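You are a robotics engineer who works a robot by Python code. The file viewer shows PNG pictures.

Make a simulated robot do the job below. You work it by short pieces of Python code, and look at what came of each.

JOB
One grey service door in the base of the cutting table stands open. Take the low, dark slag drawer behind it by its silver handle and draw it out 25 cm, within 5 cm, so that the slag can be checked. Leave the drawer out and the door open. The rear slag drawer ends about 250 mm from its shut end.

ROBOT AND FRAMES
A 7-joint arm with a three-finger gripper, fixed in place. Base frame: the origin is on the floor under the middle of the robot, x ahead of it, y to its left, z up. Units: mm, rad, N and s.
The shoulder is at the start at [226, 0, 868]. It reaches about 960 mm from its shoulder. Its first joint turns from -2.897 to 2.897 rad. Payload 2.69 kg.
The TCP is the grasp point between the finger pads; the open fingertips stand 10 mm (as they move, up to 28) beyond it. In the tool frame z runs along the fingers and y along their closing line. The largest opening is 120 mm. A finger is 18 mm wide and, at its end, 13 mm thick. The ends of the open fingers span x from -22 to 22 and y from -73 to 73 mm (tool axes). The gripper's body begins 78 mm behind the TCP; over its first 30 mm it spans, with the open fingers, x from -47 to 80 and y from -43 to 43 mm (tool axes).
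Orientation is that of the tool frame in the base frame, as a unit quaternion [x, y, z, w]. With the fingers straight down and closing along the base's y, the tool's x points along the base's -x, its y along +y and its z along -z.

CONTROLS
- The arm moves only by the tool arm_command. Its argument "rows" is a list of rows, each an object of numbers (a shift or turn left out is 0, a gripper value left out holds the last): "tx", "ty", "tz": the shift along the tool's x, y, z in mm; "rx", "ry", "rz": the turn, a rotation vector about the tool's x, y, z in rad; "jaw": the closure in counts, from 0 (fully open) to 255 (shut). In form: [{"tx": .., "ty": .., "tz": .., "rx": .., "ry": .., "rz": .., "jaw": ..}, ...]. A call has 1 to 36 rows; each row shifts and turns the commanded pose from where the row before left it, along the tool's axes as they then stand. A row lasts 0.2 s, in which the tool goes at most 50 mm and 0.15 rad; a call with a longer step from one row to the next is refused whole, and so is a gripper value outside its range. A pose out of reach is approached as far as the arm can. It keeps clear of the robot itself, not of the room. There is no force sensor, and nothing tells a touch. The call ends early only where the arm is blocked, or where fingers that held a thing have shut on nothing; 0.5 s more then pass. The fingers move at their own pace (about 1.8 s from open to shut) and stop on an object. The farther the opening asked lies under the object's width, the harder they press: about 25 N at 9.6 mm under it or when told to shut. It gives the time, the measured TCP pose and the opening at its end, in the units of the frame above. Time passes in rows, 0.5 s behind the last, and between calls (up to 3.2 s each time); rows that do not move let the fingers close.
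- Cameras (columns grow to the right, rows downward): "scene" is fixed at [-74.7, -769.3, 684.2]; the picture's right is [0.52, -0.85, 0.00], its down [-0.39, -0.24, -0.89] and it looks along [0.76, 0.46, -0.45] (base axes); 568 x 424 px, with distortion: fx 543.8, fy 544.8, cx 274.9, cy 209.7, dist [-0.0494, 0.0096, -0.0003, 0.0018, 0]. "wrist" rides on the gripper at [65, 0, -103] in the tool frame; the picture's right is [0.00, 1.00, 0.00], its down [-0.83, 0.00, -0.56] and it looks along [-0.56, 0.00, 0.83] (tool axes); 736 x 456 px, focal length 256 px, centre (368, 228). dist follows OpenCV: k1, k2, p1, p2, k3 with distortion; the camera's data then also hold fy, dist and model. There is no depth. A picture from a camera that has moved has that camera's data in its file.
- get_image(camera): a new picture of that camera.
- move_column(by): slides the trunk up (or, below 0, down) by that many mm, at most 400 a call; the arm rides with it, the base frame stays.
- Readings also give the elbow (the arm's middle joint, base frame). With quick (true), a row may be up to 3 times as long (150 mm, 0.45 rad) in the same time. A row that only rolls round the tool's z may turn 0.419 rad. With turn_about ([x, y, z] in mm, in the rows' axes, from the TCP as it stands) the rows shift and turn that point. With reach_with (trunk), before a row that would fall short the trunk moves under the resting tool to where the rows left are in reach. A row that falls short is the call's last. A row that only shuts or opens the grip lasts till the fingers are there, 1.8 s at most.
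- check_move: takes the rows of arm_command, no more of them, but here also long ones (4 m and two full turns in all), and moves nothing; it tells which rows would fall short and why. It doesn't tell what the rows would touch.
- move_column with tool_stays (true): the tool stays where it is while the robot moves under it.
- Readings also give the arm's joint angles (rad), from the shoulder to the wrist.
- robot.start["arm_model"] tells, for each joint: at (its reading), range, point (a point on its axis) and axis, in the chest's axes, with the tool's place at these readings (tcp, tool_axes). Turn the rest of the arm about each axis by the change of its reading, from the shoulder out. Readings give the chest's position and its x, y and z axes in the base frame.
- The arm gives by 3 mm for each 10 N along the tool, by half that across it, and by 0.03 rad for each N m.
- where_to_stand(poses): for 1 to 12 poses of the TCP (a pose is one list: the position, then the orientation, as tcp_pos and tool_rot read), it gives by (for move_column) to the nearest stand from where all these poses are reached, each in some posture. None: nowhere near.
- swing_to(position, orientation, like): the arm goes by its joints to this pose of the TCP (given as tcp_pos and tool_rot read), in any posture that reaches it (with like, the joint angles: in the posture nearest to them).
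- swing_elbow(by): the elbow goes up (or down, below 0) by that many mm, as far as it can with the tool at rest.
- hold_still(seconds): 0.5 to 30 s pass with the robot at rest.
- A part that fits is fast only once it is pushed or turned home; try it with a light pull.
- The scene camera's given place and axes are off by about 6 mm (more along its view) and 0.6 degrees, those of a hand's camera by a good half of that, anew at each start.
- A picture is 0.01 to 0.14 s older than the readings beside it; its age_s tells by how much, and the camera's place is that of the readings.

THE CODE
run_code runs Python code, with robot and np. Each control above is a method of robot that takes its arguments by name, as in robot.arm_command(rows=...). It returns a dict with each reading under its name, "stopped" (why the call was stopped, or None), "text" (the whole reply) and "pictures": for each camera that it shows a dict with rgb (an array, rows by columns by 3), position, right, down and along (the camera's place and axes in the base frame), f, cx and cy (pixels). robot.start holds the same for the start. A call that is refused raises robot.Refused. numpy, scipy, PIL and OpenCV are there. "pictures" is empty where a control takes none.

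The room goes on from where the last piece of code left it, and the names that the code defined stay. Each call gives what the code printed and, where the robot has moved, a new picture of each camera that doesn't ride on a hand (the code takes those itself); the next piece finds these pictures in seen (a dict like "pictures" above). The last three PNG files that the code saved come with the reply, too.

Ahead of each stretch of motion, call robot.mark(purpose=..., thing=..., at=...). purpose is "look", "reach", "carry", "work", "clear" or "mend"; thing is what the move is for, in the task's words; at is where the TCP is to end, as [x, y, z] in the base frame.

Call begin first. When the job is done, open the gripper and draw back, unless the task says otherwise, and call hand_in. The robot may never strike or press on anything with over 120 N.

Request:
begin()

```text
The code runs in /workdir/runs/start0.
t: 0.0
tcp_pos: [406.2, -406.7, 406.7]
tool_rot: [0.0, 1.0, 0.0, 0.0]
width: 119.9
joint angles: [1.302, 0.194, -0.162, 1.815, 0.035, -2.007, -1.127]
elbow: [258.3, -96.5, 521.0]
trunk travel left (down, up): [-445.0, 168.0]
chest position: [126.2, 0.4, 867.9]
chest axes: [[1.0, 0.0, 0.0], [0.0, 1.0, 0.0], [0.0, 0.0, 1.0]]
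at 0 s; pictures: scene
```

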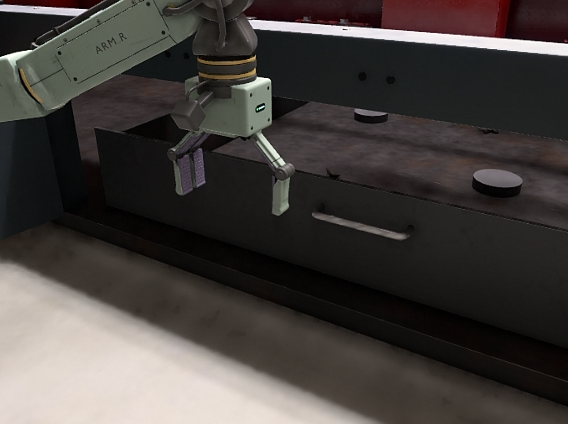

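```python
from PIL import Image
import json
s=robot.start
for k,v in s.items():
    if k not in('pictures',): print(k, v)
for k,v in s['pictures'].items():
    print(k,{a:b for a,b in v.items() if a!='rgb'})
w=robot.get_image(camera='wrist')
print(w.keys())
pw=w['pictures']['wrist']
print({a:b for a,b in pw.items() if a!='rgb'})
Image.fromarray(pw['rgb']).resize((1472,912),Image.LANCZOS).save('w0.png')
ps=s['pictures']['scene']
Image.fromarray(ps['rgb']).resize((1704,1272),Image.LANCZOS).save('s0.png')
```

```text
stopped None
text t: 0.0
tcp_pos: [406.2, -406.7, 406.7]
tool_rot: [0.0, 1.0, 0.0, 0.0]
width: 119.9
joint angles: [1.302, 0.194, -0.162, 1.815, 0.035, -2.007, -1.127]
elbow: [258.3, -96.5, 521.0]
trunk travel left (down, up): [-445.0, 168.0]
chest position: [126.2, 0.4, 867.9]
chest axes: [[1.0, 0.0, 0.0], [0.0, 1.0, 0.0], [0.0, 0.0, 1.0]]
t 0.0
tcp_pos [406.2, -406.7, 406.7]
tool_rot [0.0, 1.0, 0.0, 0.0]
width 119.9
joint angles [1.302, 0.194, -0.162, 1.815, 0.035, -2.007, -1.127]
elbow [258.3, -96.5, 521.0]
trunk travel left (down, up) [-445.0, 168.0]
chest position [126.2, 0.4, 867.9]
chest axes [[1.0, 0.0, 0.0], [0.0, 1.0, 0.0], [0.0, 0.0, 1.0]]
arm_model {'at': [1.30132, 0.19408, -0.16249, 1.81514, 0.03421, -2.00661, -1.12748], 'range': [[-2.86234, 2.86234], [-1.15192, 2.16421], [-2.56563, 2.56563], [0.03491, 2.56563], [-2.86234, 2.86234], [-2.00713, 2.00713], [-3.00197, 3.00197]], 'point': [[100.0, 0.0, 100.0], [100.0, 0.0, 0.0], [105.5, -20.1, -106.0], [133.1, -98.4, -346.5], [183.2, -206.7, -329.8], [278.4, -407.1, -226.5], [278.4, -407.1, -296.5]], 'axis': [[0.0, 0.0, -1.0], [-0.9639, -0.2662, 0.0], [0.0514, -0.186, -0.9812], [-0.909, -0.4157, 0.0312], [0.3889, -0.8188, 0.4222], [-0.9033, -0.429, 0.0002], [-0.0002, -0.0001, -1.0]], 'slides': [False,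 False, False, False, False, False, False], 'tcp': [278.4, -407.1, -461.9], 'tool_axes': [[-1.0, -0.0001, 0.0002], [-0.0001, 1.0, -0.0001], [-0.0002, -0.0001, -1.0]]}
scene {'position': array([ -74.7, -769.3,  684.2]), 'right': array([ 0.5209, -0.8536,  0.    ]), 'down': array([-0.3862, -0.2356, -0.8918]), 'along': array([ 0.7613,  0.4645, -0.4524]), 'f': 543.8, 'cx': 274.9, 'cy': 209.7, 'fy': 544.8, 'dist': array([-0.0494,  0.0096, -0.0003,  0.0018,  0.    ]), 'model': 'radial', 'age_s': 0.048}
wrist {'position': array([ 340.9, -406. ,  509.5]), 'right': array([-0.0053,  1.    , -0.0016]), 'down': array([0.8317, 0.0052, 0.5552]), 'along': array([ 0.5552,  0.0017, -0.8317]), 'f': 256.1, 'cx': 368.0, 'cy': 228.0, 'age_s': 0.045}
dict_keys(['stopped', 'text', 'taken', 'pictures'])
{'position': array([ 340.9, -406. ,  509.5]), 'right': array([-0.0053,  1.    , -0.0016]), 'down': array([0.8317, 0.0052, 0.5552]), 'along': array([ 0.5552,  0.0017, -0.8317]), 'f': 256.1, 'cx': 368.0, 'cy': 228.0, 'age_s': 0.045}
at 0 s; pictures: w0.png, s0.png
```

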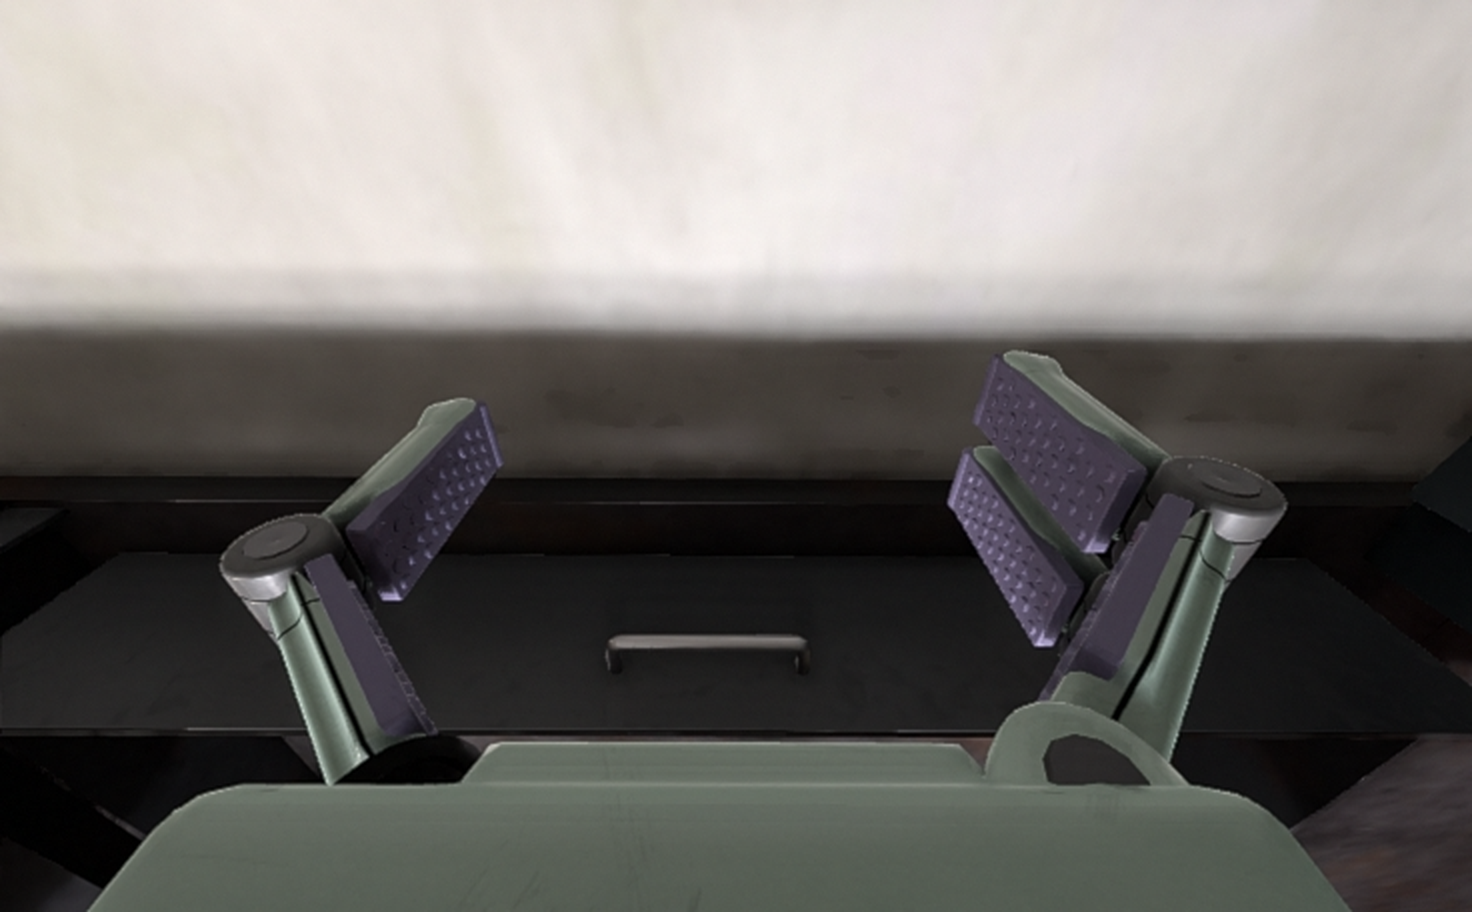

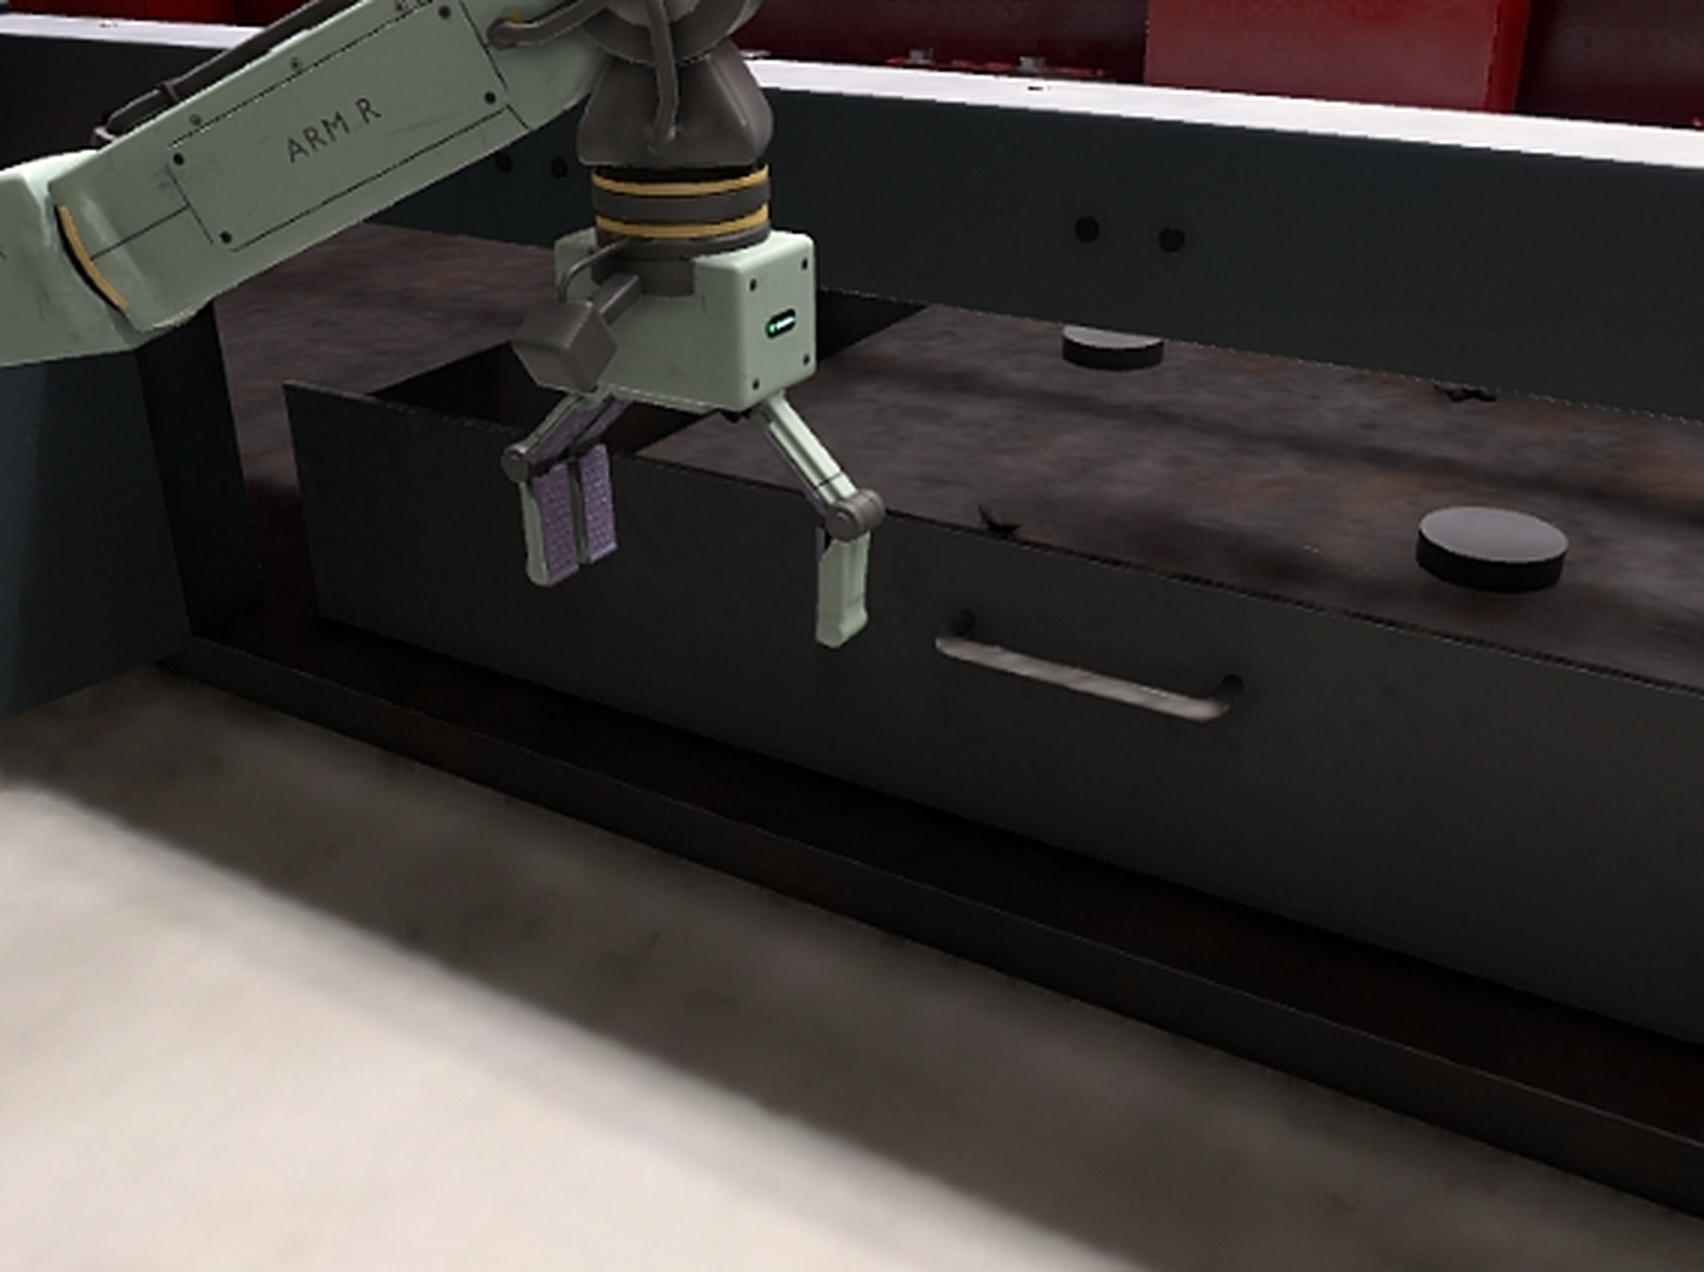

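```python
import cv2
def ray(p,u,v):
    if 'dist' in p:
        K=np.array([[p['f'],0,p['cx']],[0,p['fy'],p['cy']],[0,0,1]])
        x,y=cv2.undistortPoints(np.array([[[u,v]]],float),K,np.array(p['dist']))[0,0]
    else:
        x,y=(u-p['cx'])/p['f'],(v-p['cy'])/p['f']
    d=p['along']+x*p['right']+y*p['down']
    return np.array(p['position'],float),d/np.linalg.norm(d)
def tri(*rs):
    A=np.zeros((3,3));b=np.zeros(3)
    for o,d in rs:
        M=np.eye(3)-np.outer(d,d);A+=M;b+=M@o
    X=np.linalg.solve(A,b)
    return X.round(1),[round(float(np.linalg.norm(np.cross(X-o,d))),1) for o,d in rs]
def proj(p,X):
    d=np.array(X,float)-p['position']
    c=np.array([d@p['right'],d@p['down'],d@p['along']])
    if 'dist' in p:
        K=np.array([[p['f'],0,p['cx']],[0,p['fy'],p['cy']],[0,0,1]])
        return cv2.projectPoints(c[None],np.zeros(3),np.zeros(3),K,np.array(p['dist']))[0][0,0]
    return np.array([p['cx']+p['f']*c[0]/c[2],p['cy']+p['f']*c[1]/c[2]])
def plane(r,ax,val):
    o,d=r;return (o+d*(val-o[ax])/d[ax]).round(1)
def crop(p,box,sc,name,g=0.5):
    a=(255*(p['rgb']/255.)**g).astype(np.uint8)
    im=Image.fromarray(a).crop(box);im.resize((im.width*sc,im.height*sc),Image.BICUBIC).save(name)
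crop(pw,(290,300,420,380),10,'a.png')
crop(ps,(300,185,430,255),10,'b.png')
crop(ps,(0,0,568,424),3,'c.png',0.45)
```

```text
at 0 s; pictures: a.png, b.png, c.png
```

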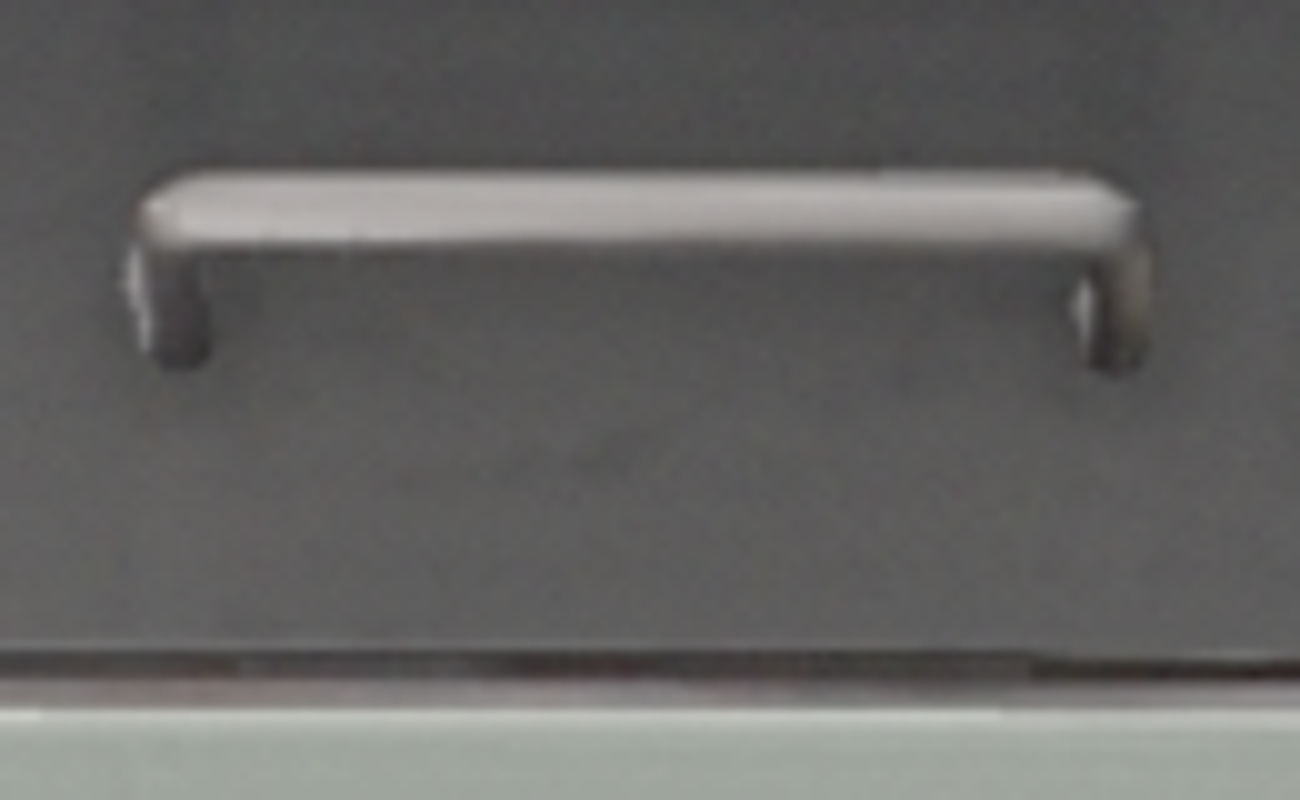

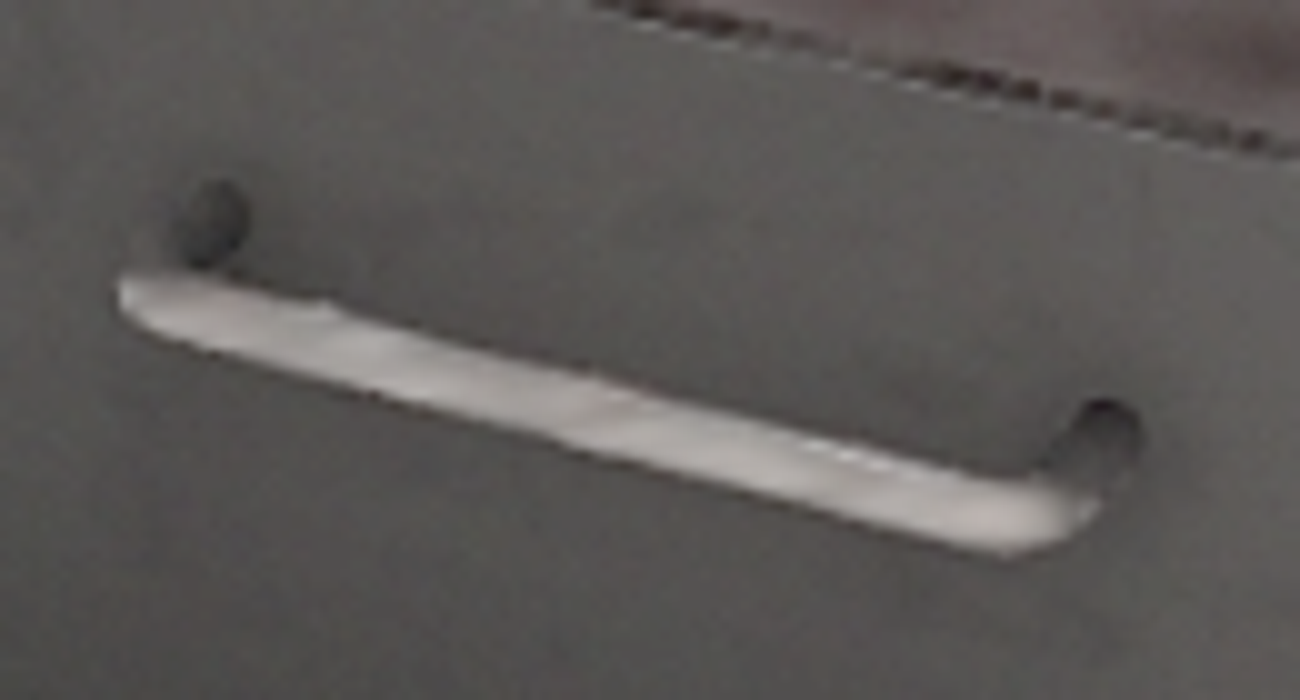

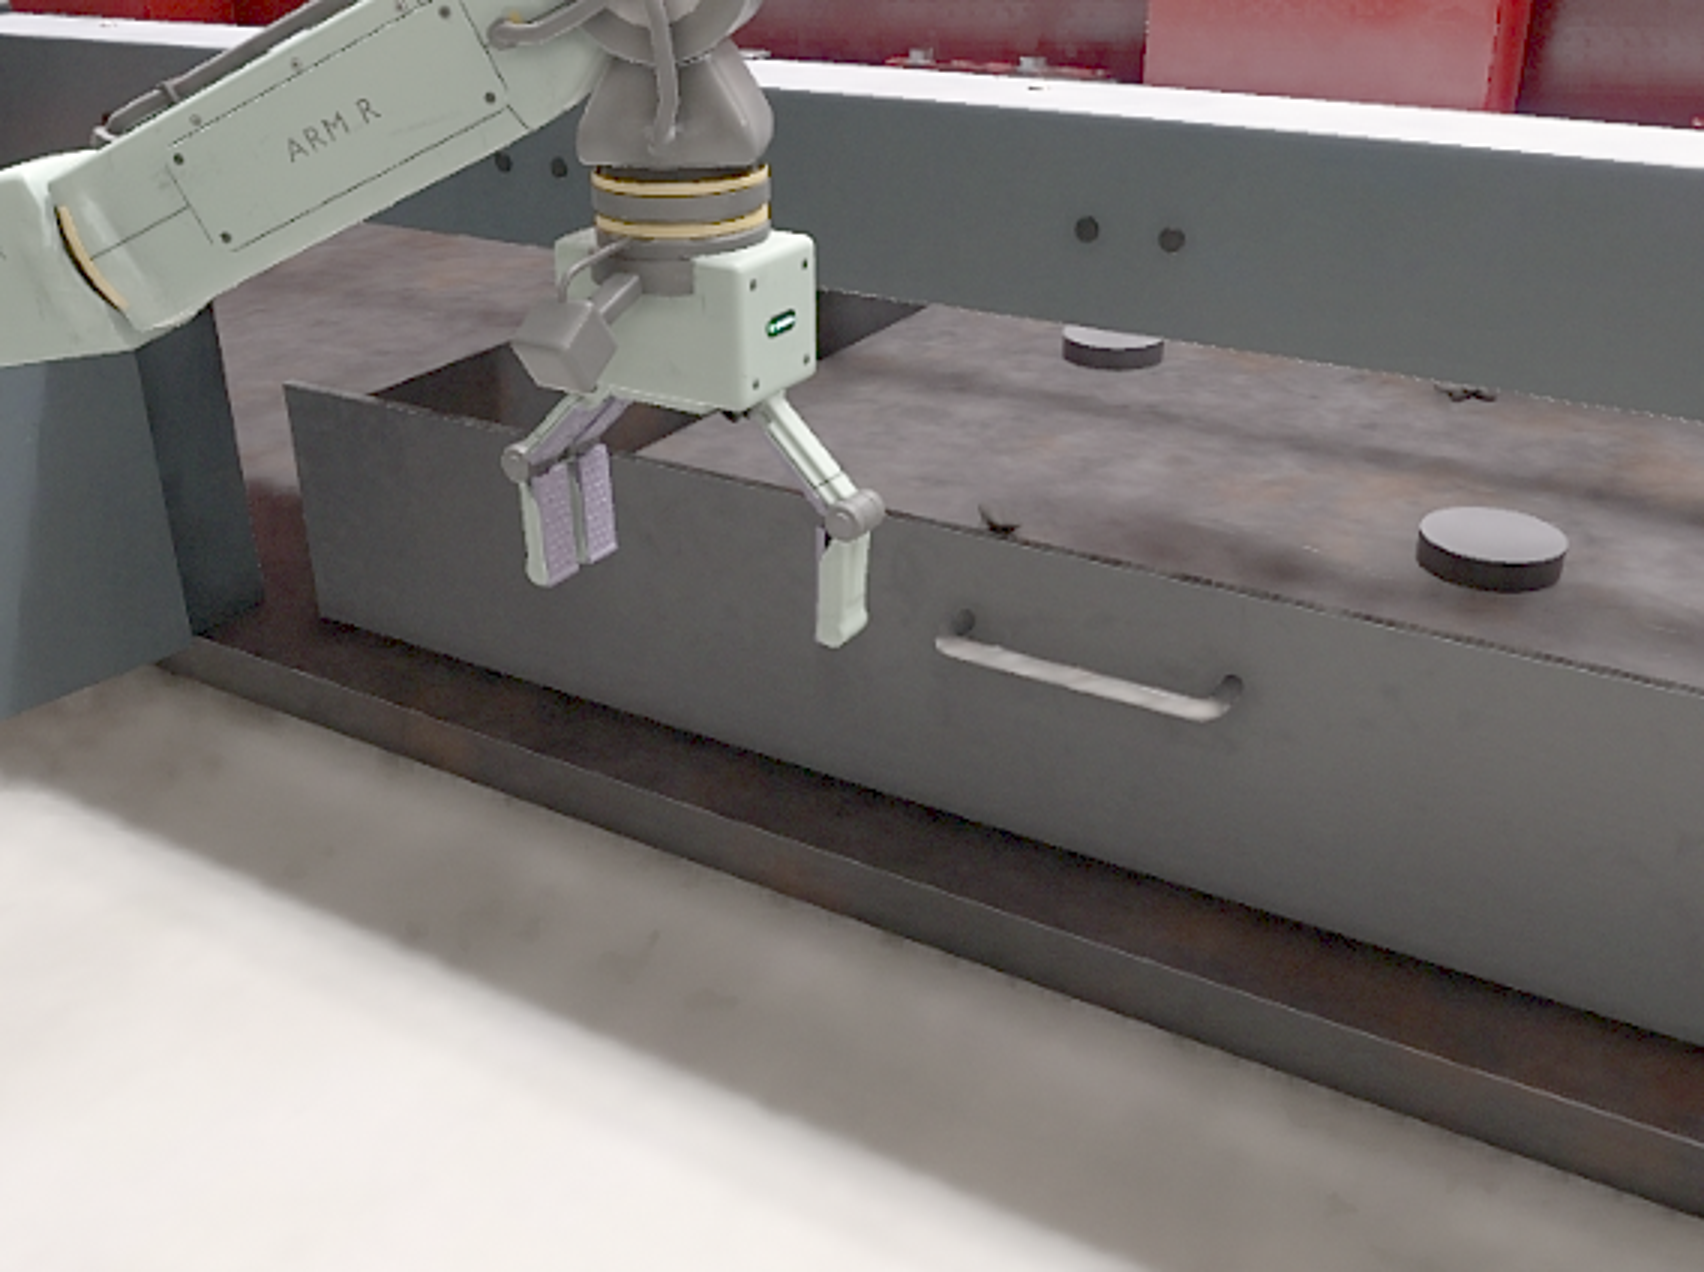

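```python
W=lambda u,v:ray(pw,290+u/10-.5,300+v/10-.5)
S=lambda u,v:ray(ps,300+u/10-.5,185+v/10-.5)
print('foot -y',tri(W(182,338),S(1108,432)))
print('foot +y',tri(W(1113,345),S(220,213)))
print('corner -y',tri(W(165,210),S(1040,530)))
print('corner +y',tri(W(1118,213),S(135,295)))
W2=lambda u,v:ray(pw,u/2-.5,v/2-.5)
S3=lambda u,v:ray(ps,u/3-.5,v/3-.5)
print('bottom +y corner',tri(W2(1308,560),S3(321,617)))
crop(pw,(0,0,736,456),2,'a.png',0.4)
for X in ([406.2,-406.7-66,406.7-10],[406.2,-406.7+66,396.7]): print(proj(ps,X)*3+1.5)
```

```text
foot -y (array([ 803. , -525.2,  201. ]), [1.4, 1.4])
foot +y (array([ 814.6, -336.7,  193. ]), [0.7, 0.7])
corner -y (array([ 767.7, -524.9,  197.3]), [1.6, 1.6])
corner +y (array([ 772.1, -339.2,  193.3]), [1.3, 1.3])
bottom +y corner (array([795.4, 295.7,  46.7]), [8.2, 8.2])
[819.31128378 632.63658525]
[556.16254524 559.47892251]
at 0 s; pictures: a.png
```

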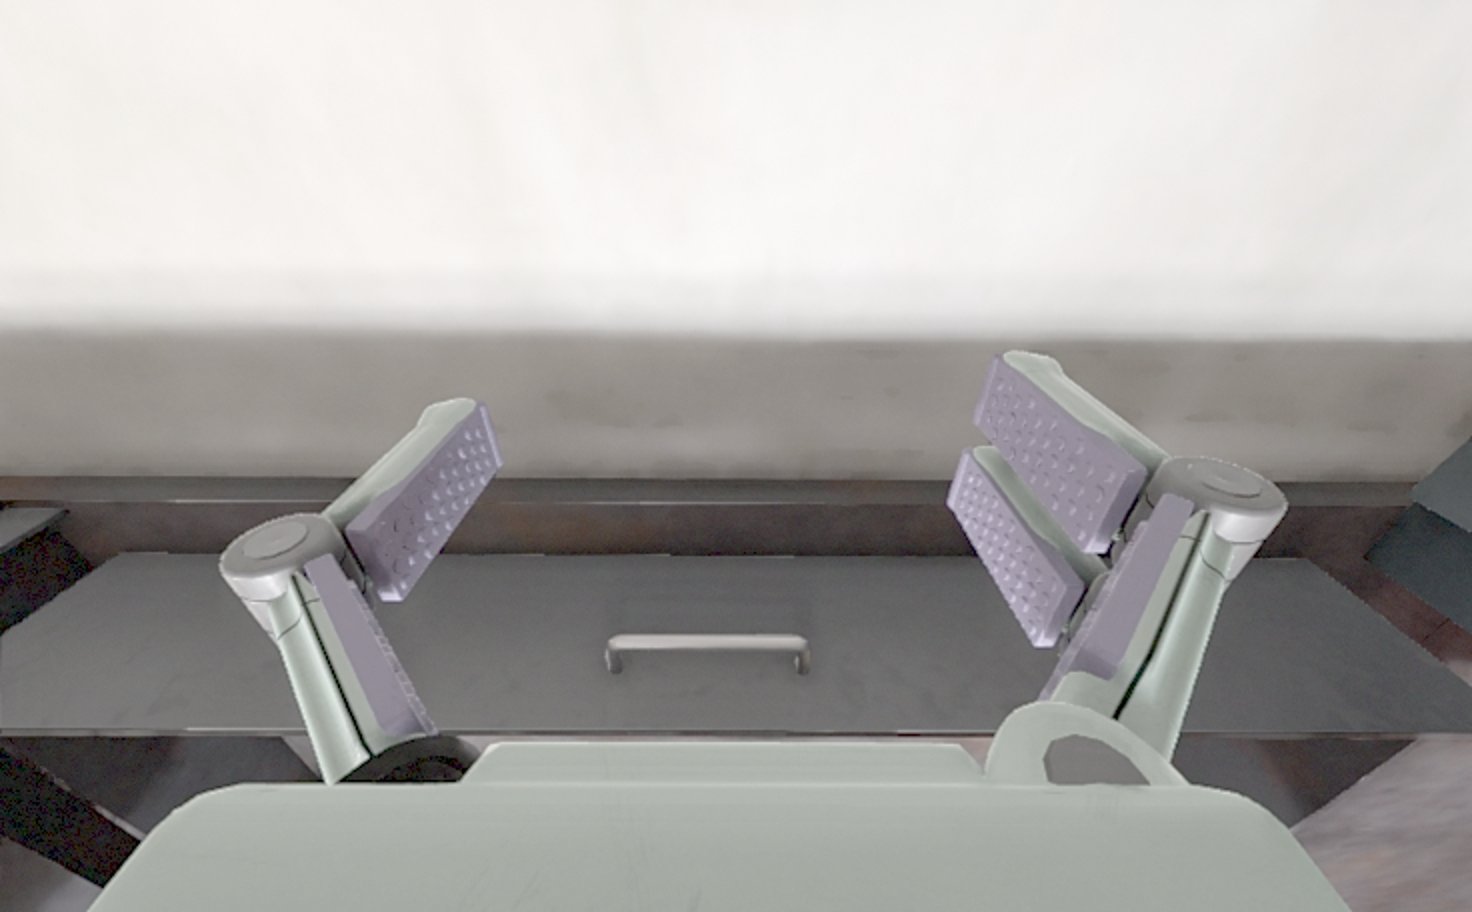

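```python
from scipy.spatial.transform import Rotation as Rot, Slerp
from scipy.optimize import least_squares
for u,v in[(100,477),(700,479),(1380,483)]: print('sill floor w',plane(W2(u,v),2,0))
for u,v in[(160,665),(900,935),(1690,1212)]: print('sill floor s',plane(S3(u,v),2,0))
print('shadow',plane(W2(700,333),2,0))
def adj(p,rv):
    q=dict(p);R=Rot.from_rotvec(rv)
    for k in('right','down','along'): q[k]=R.apply(p[k])
    return q
def res(rv):
    q=adj(ps,rv)
    return np.r_[proj(q,[406.2,-473,396.7])*3+1.5-[840,638],proj(q,[406.2,-340.5,396.7])*3+1.5-[572,568],rv*300]
rv=least_squares(res,np.zeros(3)).x;print(rv,res(rv))
ps2=adj(ps,rv)
S=lambda u,v:ray(ps2,300+u/10-.5,185+v/10-.5)
S3=lambda u,v:ray(ps2,u/3-.5,v/3-.5)
print('foot -y',tri(W(182,338),S(1108,432)))
print('foot +y',tri(W(1113,345),S(220,213)))
print('corner -y',tri(W(165,210),S(1040,530)))
print('corner +y',tri(W(1118,213),S(135,295)))
print('bottom +y corner',tri(W2(1308,560),S3(321,617)))
for u,v in[(160,665),(900,935),(1690,1212)]: print('sill floor s',plane(S3(u,v),2,0))
xs=712
for n,(u,v) in dict(beamlow=(930,305),beamlow2=(1690,418),beamtop=(800,90),beamtop2=(1690,168),post=(192,635),silltop=(1690,1140)).items(): print(n,plane(S3(u,v),0,xs))
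for n,(u,v) in dict(top1=(286,384),top2=(1690,690)).items(): print(n,plane(S3(u,v),0,805))
print('door',plane(S3(3,718),2,45),plane(S3(190,645),2,45))
```

```text
sill floor w [  715.6 -1189.     -0. ]
sill floor w [ 713.9 -450.4    0. ]
sill floor w [714.6 389.3   0. ]
sill floor s [706.3 408.8   0. ]
sill floor s [ 713.5 -347.     0. ]
sill floor s [ 721. -840.    0.]
shadow [ 527.7 -443.9    0. ]
[0.00974931 0.00155514 0.0075696 ] [-2.2529054   0.93652092  1.6285427  -1.15218908  2.92479175  0.46654069
  2.27087996]
foot -y (array([ 781.9, -519.7,  213.7]), [0.2, 0.2])
foot +y (array([ 780.3, -341.2,  214.2]), [0.8, 0.8])
corner -y (array([ 748.4, -519.5,  209.7]), [0.2, 0.2])
corner +y (array([ 741.4, -343.2,  213.6]), [0.6, 0.6])
bottom +y corner (array([826.1, 351.1,  20.8]), [0.3, 0.3])
sill floor s [708.2 439.6   0. ]
sill floor s [ 712.5 -332.5    0. ]
sill floor s [ 718.3 -827.1    0. ]
beamlow [ 712.  -346.4  438.2]
beamlow2 [ 712.  -733.2  441.5]
beamtop [ 712.  -262.4  548. ]
beamtop2 [ 712.  -711.5  549.3]
post [712.  387.7  42.4]
silltop [ 712.  -816.2   52.7]
top1 [805.  321.7 257.6]
top2 [ 805.  -759.4  266.4]
door [529.5 394.6  45. ] [695.  368.6  45. ]
at 0 s; pictures: none, as the robot has not moved
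```

```python
def orient(t,sgn):
    t=np.radians(t);z=np.array([np.cos(t),0,-np.sin(t)]);x=np.array([0,sgn,0.]);return Rot.from_matrix(np.c_[x,np.cross(z,x),z])
def mkrows(p0,R0,poses,jaws=None):
    rows=[];p=np.array(p0,float);R=R0
    for i,(p1,R1) in enumerate(poses):
        d=R.inv().apply(np.array(p1)-p);r=(R.inv()*R1).as_rotvec()
        row=dict(zip(('tx','ty','tz','rx','ry','rz'),map(float,np.r_[d,r])))
        if jaws is not None and jaws[i] is not None: row['jaw']=int(jaws[i])
        rows.append(row);p=np.array(p1,float);R=R1
    return rows
def seg(p0,R0,p1,R1,n,ease=True):
    sl=Slerp([0,1],Rot.concatenate([R0,R1]))
    v=np.ones(n)
    if ease and n>=5: v[0]=v[-1]=.4;v[1]=v[-2]=.8
    ts=np.clip(np.cumsum(v)/v.sum(),0,1)
    return [(np.array(p0)+(np.array(p1)-np.array(p0))*t,sl(t)) for t in ts]
am=s['arm_model']
def fk(q,chest):
    R=np.eye(3);t=np.zeros(3);pts=[]
    for i in range(7):
        p=np.array(am['point'][i]);a=np.array(am['axis'][i]);a=a/np.linalg.norm(a)
        pts.append(R@p+t+chest)
        Ri=Rot.from_rotvec(a*(q[i]-am['at'][i])).as_matrix()
        t=t+R@(p-Ri@p);R=R@Ri
    return R@np.array(am['tcp'])+t+chest,Rot.from_matrix(R@np.array(am['tool_axes']).T),pts
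lo,hi=np.array(am['range']).T
def ik(q0,p,R,chest):
    def f(q):
        a,b,_=fk(q,chest);return np.r_[a-p,300*(b*R.inv()).as_rotvec(),3*(q-q0)]
    r=least_squares(f,np.clip(q0,lo+1e-4,hi-1e-4),bounds=(lo,hi));return r.x,np.linalg.norm(r.fun[:6])
np.set_printoptions(suppress=True,precision=2,linewidth=160)
p0=np.array(s['tcp_pos']);R0=Rot.from_quat(s['tool_rot'])
for sgn in(1,-1):
    Rg=orient(22,sgn)
    P=[[650,-431,242],[750,-431,205],[500,-431,205],[430,-431,240]]
    print(sgn,robot.where_to_stand(poses=[list(map(float,p))+list(map(float,Rg.as_quat())) for p in P])['text'])
    by=-170
    ch=np.array(s['chest position'])+[0,0,by];q=np.array(s['joint angles']);pp=p0+[0,0,by];RR=R0
    for p in P:
        es=[]
        for a,b in seg(pp,RR,p,Rg,10): q,e=ik(q,a,b,ch);es.append(e)
        pp=p;RR=Rg;print(p,q,round(max(es),1),fk(q,ch)[2][3])
```

```text
1 by: None
[650, -431, 242] [ 1.17  0.23 -0.05  1.37  1.15 -1.16  0.21] 0.5 [ 273.79 -106.61  355.67]
[750, -431, 205] [ 1.01  0.42 -0.09  1.    1.24 -0.92  0.1 ] 0.0 [ 323.9  -149.04  383.31]
[500, -431, 205] [ 1.37  0.12  0.09  1.41  1.18 -1.44  0.  ] 0.0 [238.84 -75.53 344.47]
[430, -431, 240] [ 1.46  0.1   0.16  1.53  1.17 -1.64  0.03] 0.0 [228.38 -69.99 343.1 ]
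-1 by: None
[650, -431, 242] [ 1.28  0.24 -0.19  1.37  1.18 -1.14 -2.92] 0.0 [ 266.56 -110.31  355.91]
[750, -431, 205] [ 1.3   0.46 -0.59  1.    1.45 -0.8  -3.  ] 0.4 [ 295.75 -173.78  388.6 ]
[500, -431, 205] [ 2.55  0.41 -1.53  1.45  1.57 -1.06 -3.  ] 10.5 [ 125.08 -110.55  368.81]
[430, -431, 240] [ 2.76  0.41 -1.54  1.55  1.57 -1.24 -3.  ] 10.2 [104.17 -86.99 368.8 ]
at 0 s; pictures: scene
```

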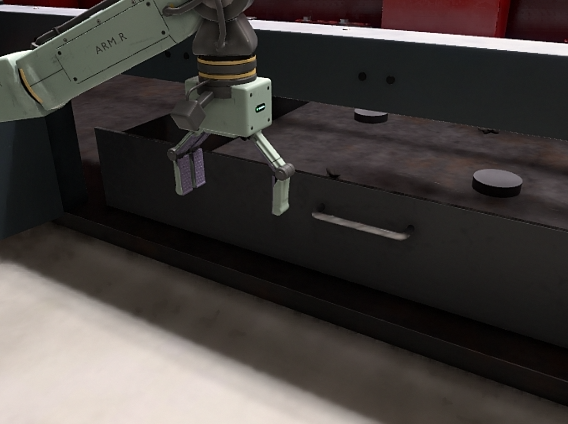

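```python
for t in(10,22,35,45):
  for sgn in(1,):
    Rg=orient(t,sgn)
    print(t,sgn,[robot.where_to_stand(poses=[list(map(float,p))+list(map(float,Rg.as_quat()))])['text'] for p in P])
Rg=orient(22,1)
print(robot.check_move(rows=mkrows(p0,R0,[(np.array(p)+[0,0,170],Rg) for p in P]))['text'])
print(robot.check_move(rows=mkrows(p0,R0,[(np.array(p),Rg) for p in P]))['text'])
```

```text
10 1 ['by: -200.0', 'by: -200.0', 'by: -100.0', 'by: None']
22 1 ['by: None', 'by: -200.0', 'by: None', 'by: None']
35 1 ['by: -100.0', 'by: None', 'by: 0.0', 'by: None']
45 1 ['by: -100.0', 'by: -100.0', 'by: 0.0', 'by: 0.0']
every row is in reach
would fall short: row 2, 3, 4 (row 2: the arm is stretched; short by 96.0 mm and 0.0 rad; another posture of the arm reaches the last pose; with reach_with the robot looks for a place from which the rows are in reach)
at 0 s; pictures: scene
```

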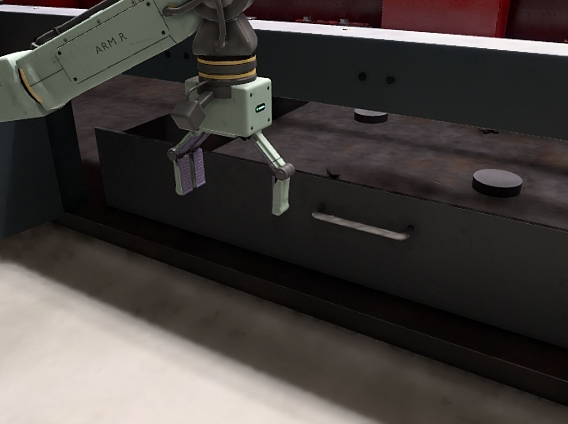

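```python
P=[[650,-431,250],[755,-431,205],[630,-431,205],[505,-431,205],[450,-431,245]]
for sgn in(1,-1):
  for t in(0,15,20,25,30,35,40):
    Rg=orient(t,sgn)
    L=[list(map(float,p))+list(map(float,Rg.as_quat())) for p in P]
    print(t,sgn,[robot.where_to_stand(poses=[l])['by'] for l in L],robot.where_to_stand(poses=L)['by'])
```

```text
0 1 [None, None, None, None, None] None
15 1 [-100.0, -200.0, -200.0, -100.0, None] None
20 1 [-100.0, None, -100.0, -100.0, None] None
25 1 [None, -200.0, None, -100.0, 0.0] None
30 1 [None, None, -200.0, None, 0.0] None
35 1 [-100.0, None, -100.0, 0.0, 0.0] None
40 1 [-100.0, None, -100.0, 0.0, 0.0] None
0 -1 [None, -300.0, None, None, None] None
15 -1 [-200.0, -300.0, None, None, None] None
20 -1 [-200.0, -300.0, -200.0, None, None] None
25 -1 [-200.0, -300.0, -200.0, None, 0.0] None
30 -1 [-200.0, -300.0, -200.0, -100.0, 0.0] None
35 -1 [-200.0, -300.0, -200.0, -200.0, 0.0] None
40 -1 [-200.0, -300.0, -200.0, -100.0, 0.0] None
at 0 s; pictures: scene
```

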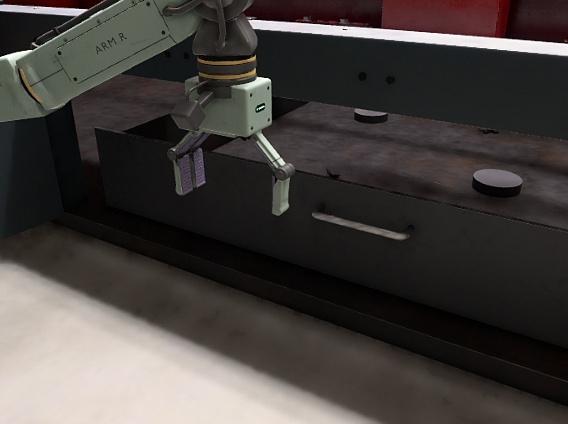

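```python
for xy in([258,-96],[200,-200],[330,-100],[100,-300],[226,-60]):
    poses=[(np.array([xy[0]+60,xy[1]-80,330.]),R0)]+[(np.array([*xy,z],float),R0) for z in range(330,20,-20)]
    print(xy,robot.check_move(rows=mkrows(p0,R0,poses))['text'])
for t in(15,20,25,30,35):
  Rg=orient(t,1)
  for by in(-100,-200):
    ch=np.array(s['chest position'])+[0,0,by];q=np.array(s['joint angles']);pp=p0+[0,0,by];RR=R0;o=[]
    for p in P:
        for a,b in seg(pp,RR,p,Rg,5): q,e=ik(q,a,b,ch)
        pp=p;RR=Rg;o.append((fk(q,ch)[2][3].round().tolist(),round(e)))
    print(t,by,o)
```

```text
[258, -96] would fall short: row 1, 2, 3, 4, 5, 6, 7, 8, 9, 10, 11, 12, 13, 14, 15, 16, 17 (row 1: the arm would meet the robot's body; short by 33.0 mm and 0.0 rad; no clear posture reaches the last pose from here; with reach_with the robot looks for a place from which the rows are in reach)
[200, -200] would fall short: row 2, 3, 4, 5, 6, 7, 8, 9, 10, 11, 12, 13, 14, 15, 16, 17 (row 2: the arm would meet the robot's body; short by 98.0 mm and 0.0 rad; no clear posture reaches the last pose from here; with reach_with the robot looks for a place from which the rows are in reach)
[330, -100] would fall short: row 2, 3, 4, 5, 6, 7, 8, 9, 10, 11, 12, 13, 14, 15, 16, 17 (row 2: the arm would meet the robot's body; short by 64.0 mm and 0.0 rad; no clear posture reaches the last pose from here; with reach_with the robot looks for a place from which the rows are in reach)
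[100, -300] would fall short: row 2, 3, 4, 5, 6, 7, 8, 9, 10, 11, 12, 13, 14, 15, 16, 17 (row 2: the arm would meet the robot's body; short by 77.0 mm and 0.0 rad; no clear posture reaches the last pose from here; with reach_with the robot looks for a place from which the rows are in reach)
[226, -60] would fall short: row 1, 2, 3, 4, 5, 6, 7, 8, 9, 10, 11, 12, 13, 14, 15, 16, 17 (row 1: the arm would meet the robot's body; short by 81.0 mm and 0.0 rad; no clear posture reaches the last pose from here; with reach_with the robot looks for a place from which the rows are in reach)
15 -100 [([298.0, -114.0, 432.0], 0), ([376.0, -213.0, 517.0], 3), ([299.0, -130.0, 439.0], 0), ([257.0, -106.0, 424.0], 0), ([242.0, -87.0, 417.0], 0)]
15 -200 [([265.0, -106.0, 324.0], 0), ([316.0, -151.0, 352.0], 0), ([262.0, -103.0, 323.0], 0), ([235.0, -75.0, 314.0], 0), ([227.0, -69.0, 313.0], 0)]
20 -100 [([295.0, -110.0, 430.0], 0), ([370.0, -182.0, 491.0], 0), ([296.0, -121.0, 434.0], 0), ([256.0, -97.0, 421.0], 0), ([241.0, -81.0, 416.0], 0)]
20 -200 [([267.0, -108.0, 325.0], 0), ([316.0, -150.0, 351.0], 0), ([263.0, -102.0, 323.0], 0), ([236.0, -74.0, 314.0], 0), ([228.0, -70.0, 313.0], 0)]
25 -100 [([295.0, -108.0, 430.0], 0), ([365.0, -169.0, 480.0], 0), ([294.0, -116.0, 432.0], 0), ([254.0, -90.0, 419.0], 0), ([241.0, -76.0, 415.0], 0)]
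25 -200 [([270.0, -111.0, 327.0], 0), ([317.0, -151.0, 352.0], 0), ([264.0, -103.0, 324.0], 0), ([237.0, -74.0, 314.0], 0), ([229.0, -71.0, 313.0], 0)]
30 -100 [([296.0, -108.0, 430.0], 0), ([363.0, -162.0, 475.0], 0), ([293.0, -112.0, 431.0], 0), ([254.0, -85.0, 418.0], 0), ([241.0, -73.0, 414.0], 0)]
30 -200 [([274.0, -115.0, 329.0], 0), ([321.0, -154.0, 355.0], 0), ([267.0, -106.0, 325.0], 0), ([239.0, -75.0, 314.0], 0), ([231.0, -73.0, 314.0], 0)]
35 -100 [([298.0, -109.0, 431.0], 0), ([364.0, -160.0, 474.0], 0), ([295.0, -111.0, 431.0], 0), ([255.0, -82.0, 417.0], 0), ([242.0, -71.0, 414.0], 0)]
35 -200 [([279.0, -121.0, 331.0], 0), ([327.0, -157.0, 358.0], 0), ([271.0, -110.0, 326.0], 0), ([241.0, -77.0, 315.0], 0), ([233.0, -76.0, 314.0], 0)]
at 0 s; pictures: scene
```

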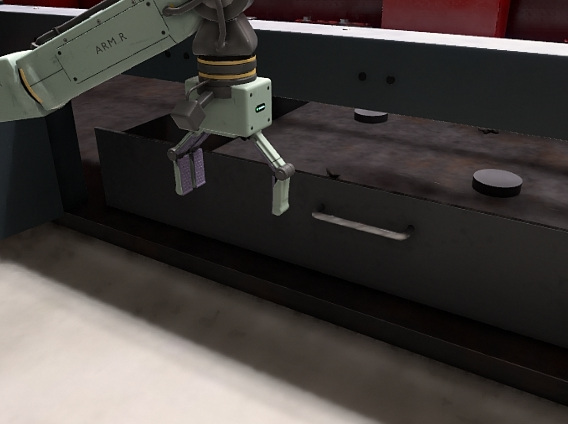

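```python
robot.mark(purpose='reach',thing='silver handle of the slag drawer',at=[655,-431,250])
r=robot.move_column(by=-130);print(r['text'])
pw1=robot.get_image(camera='wrist')['pictures']['wrist']
crop(pw1,(0,0,736,456),2,'a.png',0.6)
cur=lambda r:(np.array(r['tcp_pos']),Rot.from_quat(r['tool_rot']))
Rg=orient(25,1)
P=[[655,-431,250],[762,-431,198],[630,-431,198],[490,-431,198],[440,-431,240]]
print(robot.check_move(rows=mkrows(*cur(r),[(np.array(p),Rg) for p in P]))['text'])
```

```text
t: 0.9
tcp_pos: [403.6, -407.6, 388.4]
tool_rot: [0.0, 1.0, 0.0, 0.0]
width: 119.9
joint angles: [1.297, 0.194, -0.157, 1.817, 0.033, -2.007, -1.129]
elbow: [257.9, -98.9, 505.3]
out of reach, approached as far as the arm can: row 1 (row 1: the arm would meet the robot's body; short by 113.0 mm and 0.0 rad)
trunk travel left (down, up): [-428.0, 185.0]
chest position: [126.4, -0.3, 850.9]
chest axes: [[1.0, 0.0, 0.0], [0.0, 1.0, 0.0], [0.0, 0.0, 1.0]]
would fall short: row 2, 3 (row 2: the arm is stretched; short by 71.0 mm and 0.0 rad; another posture of the arm reaches the last pose; with reach_with the robot looks for a place from which the rows are in reach)
at 1 s; pictures: scene, a.png
```

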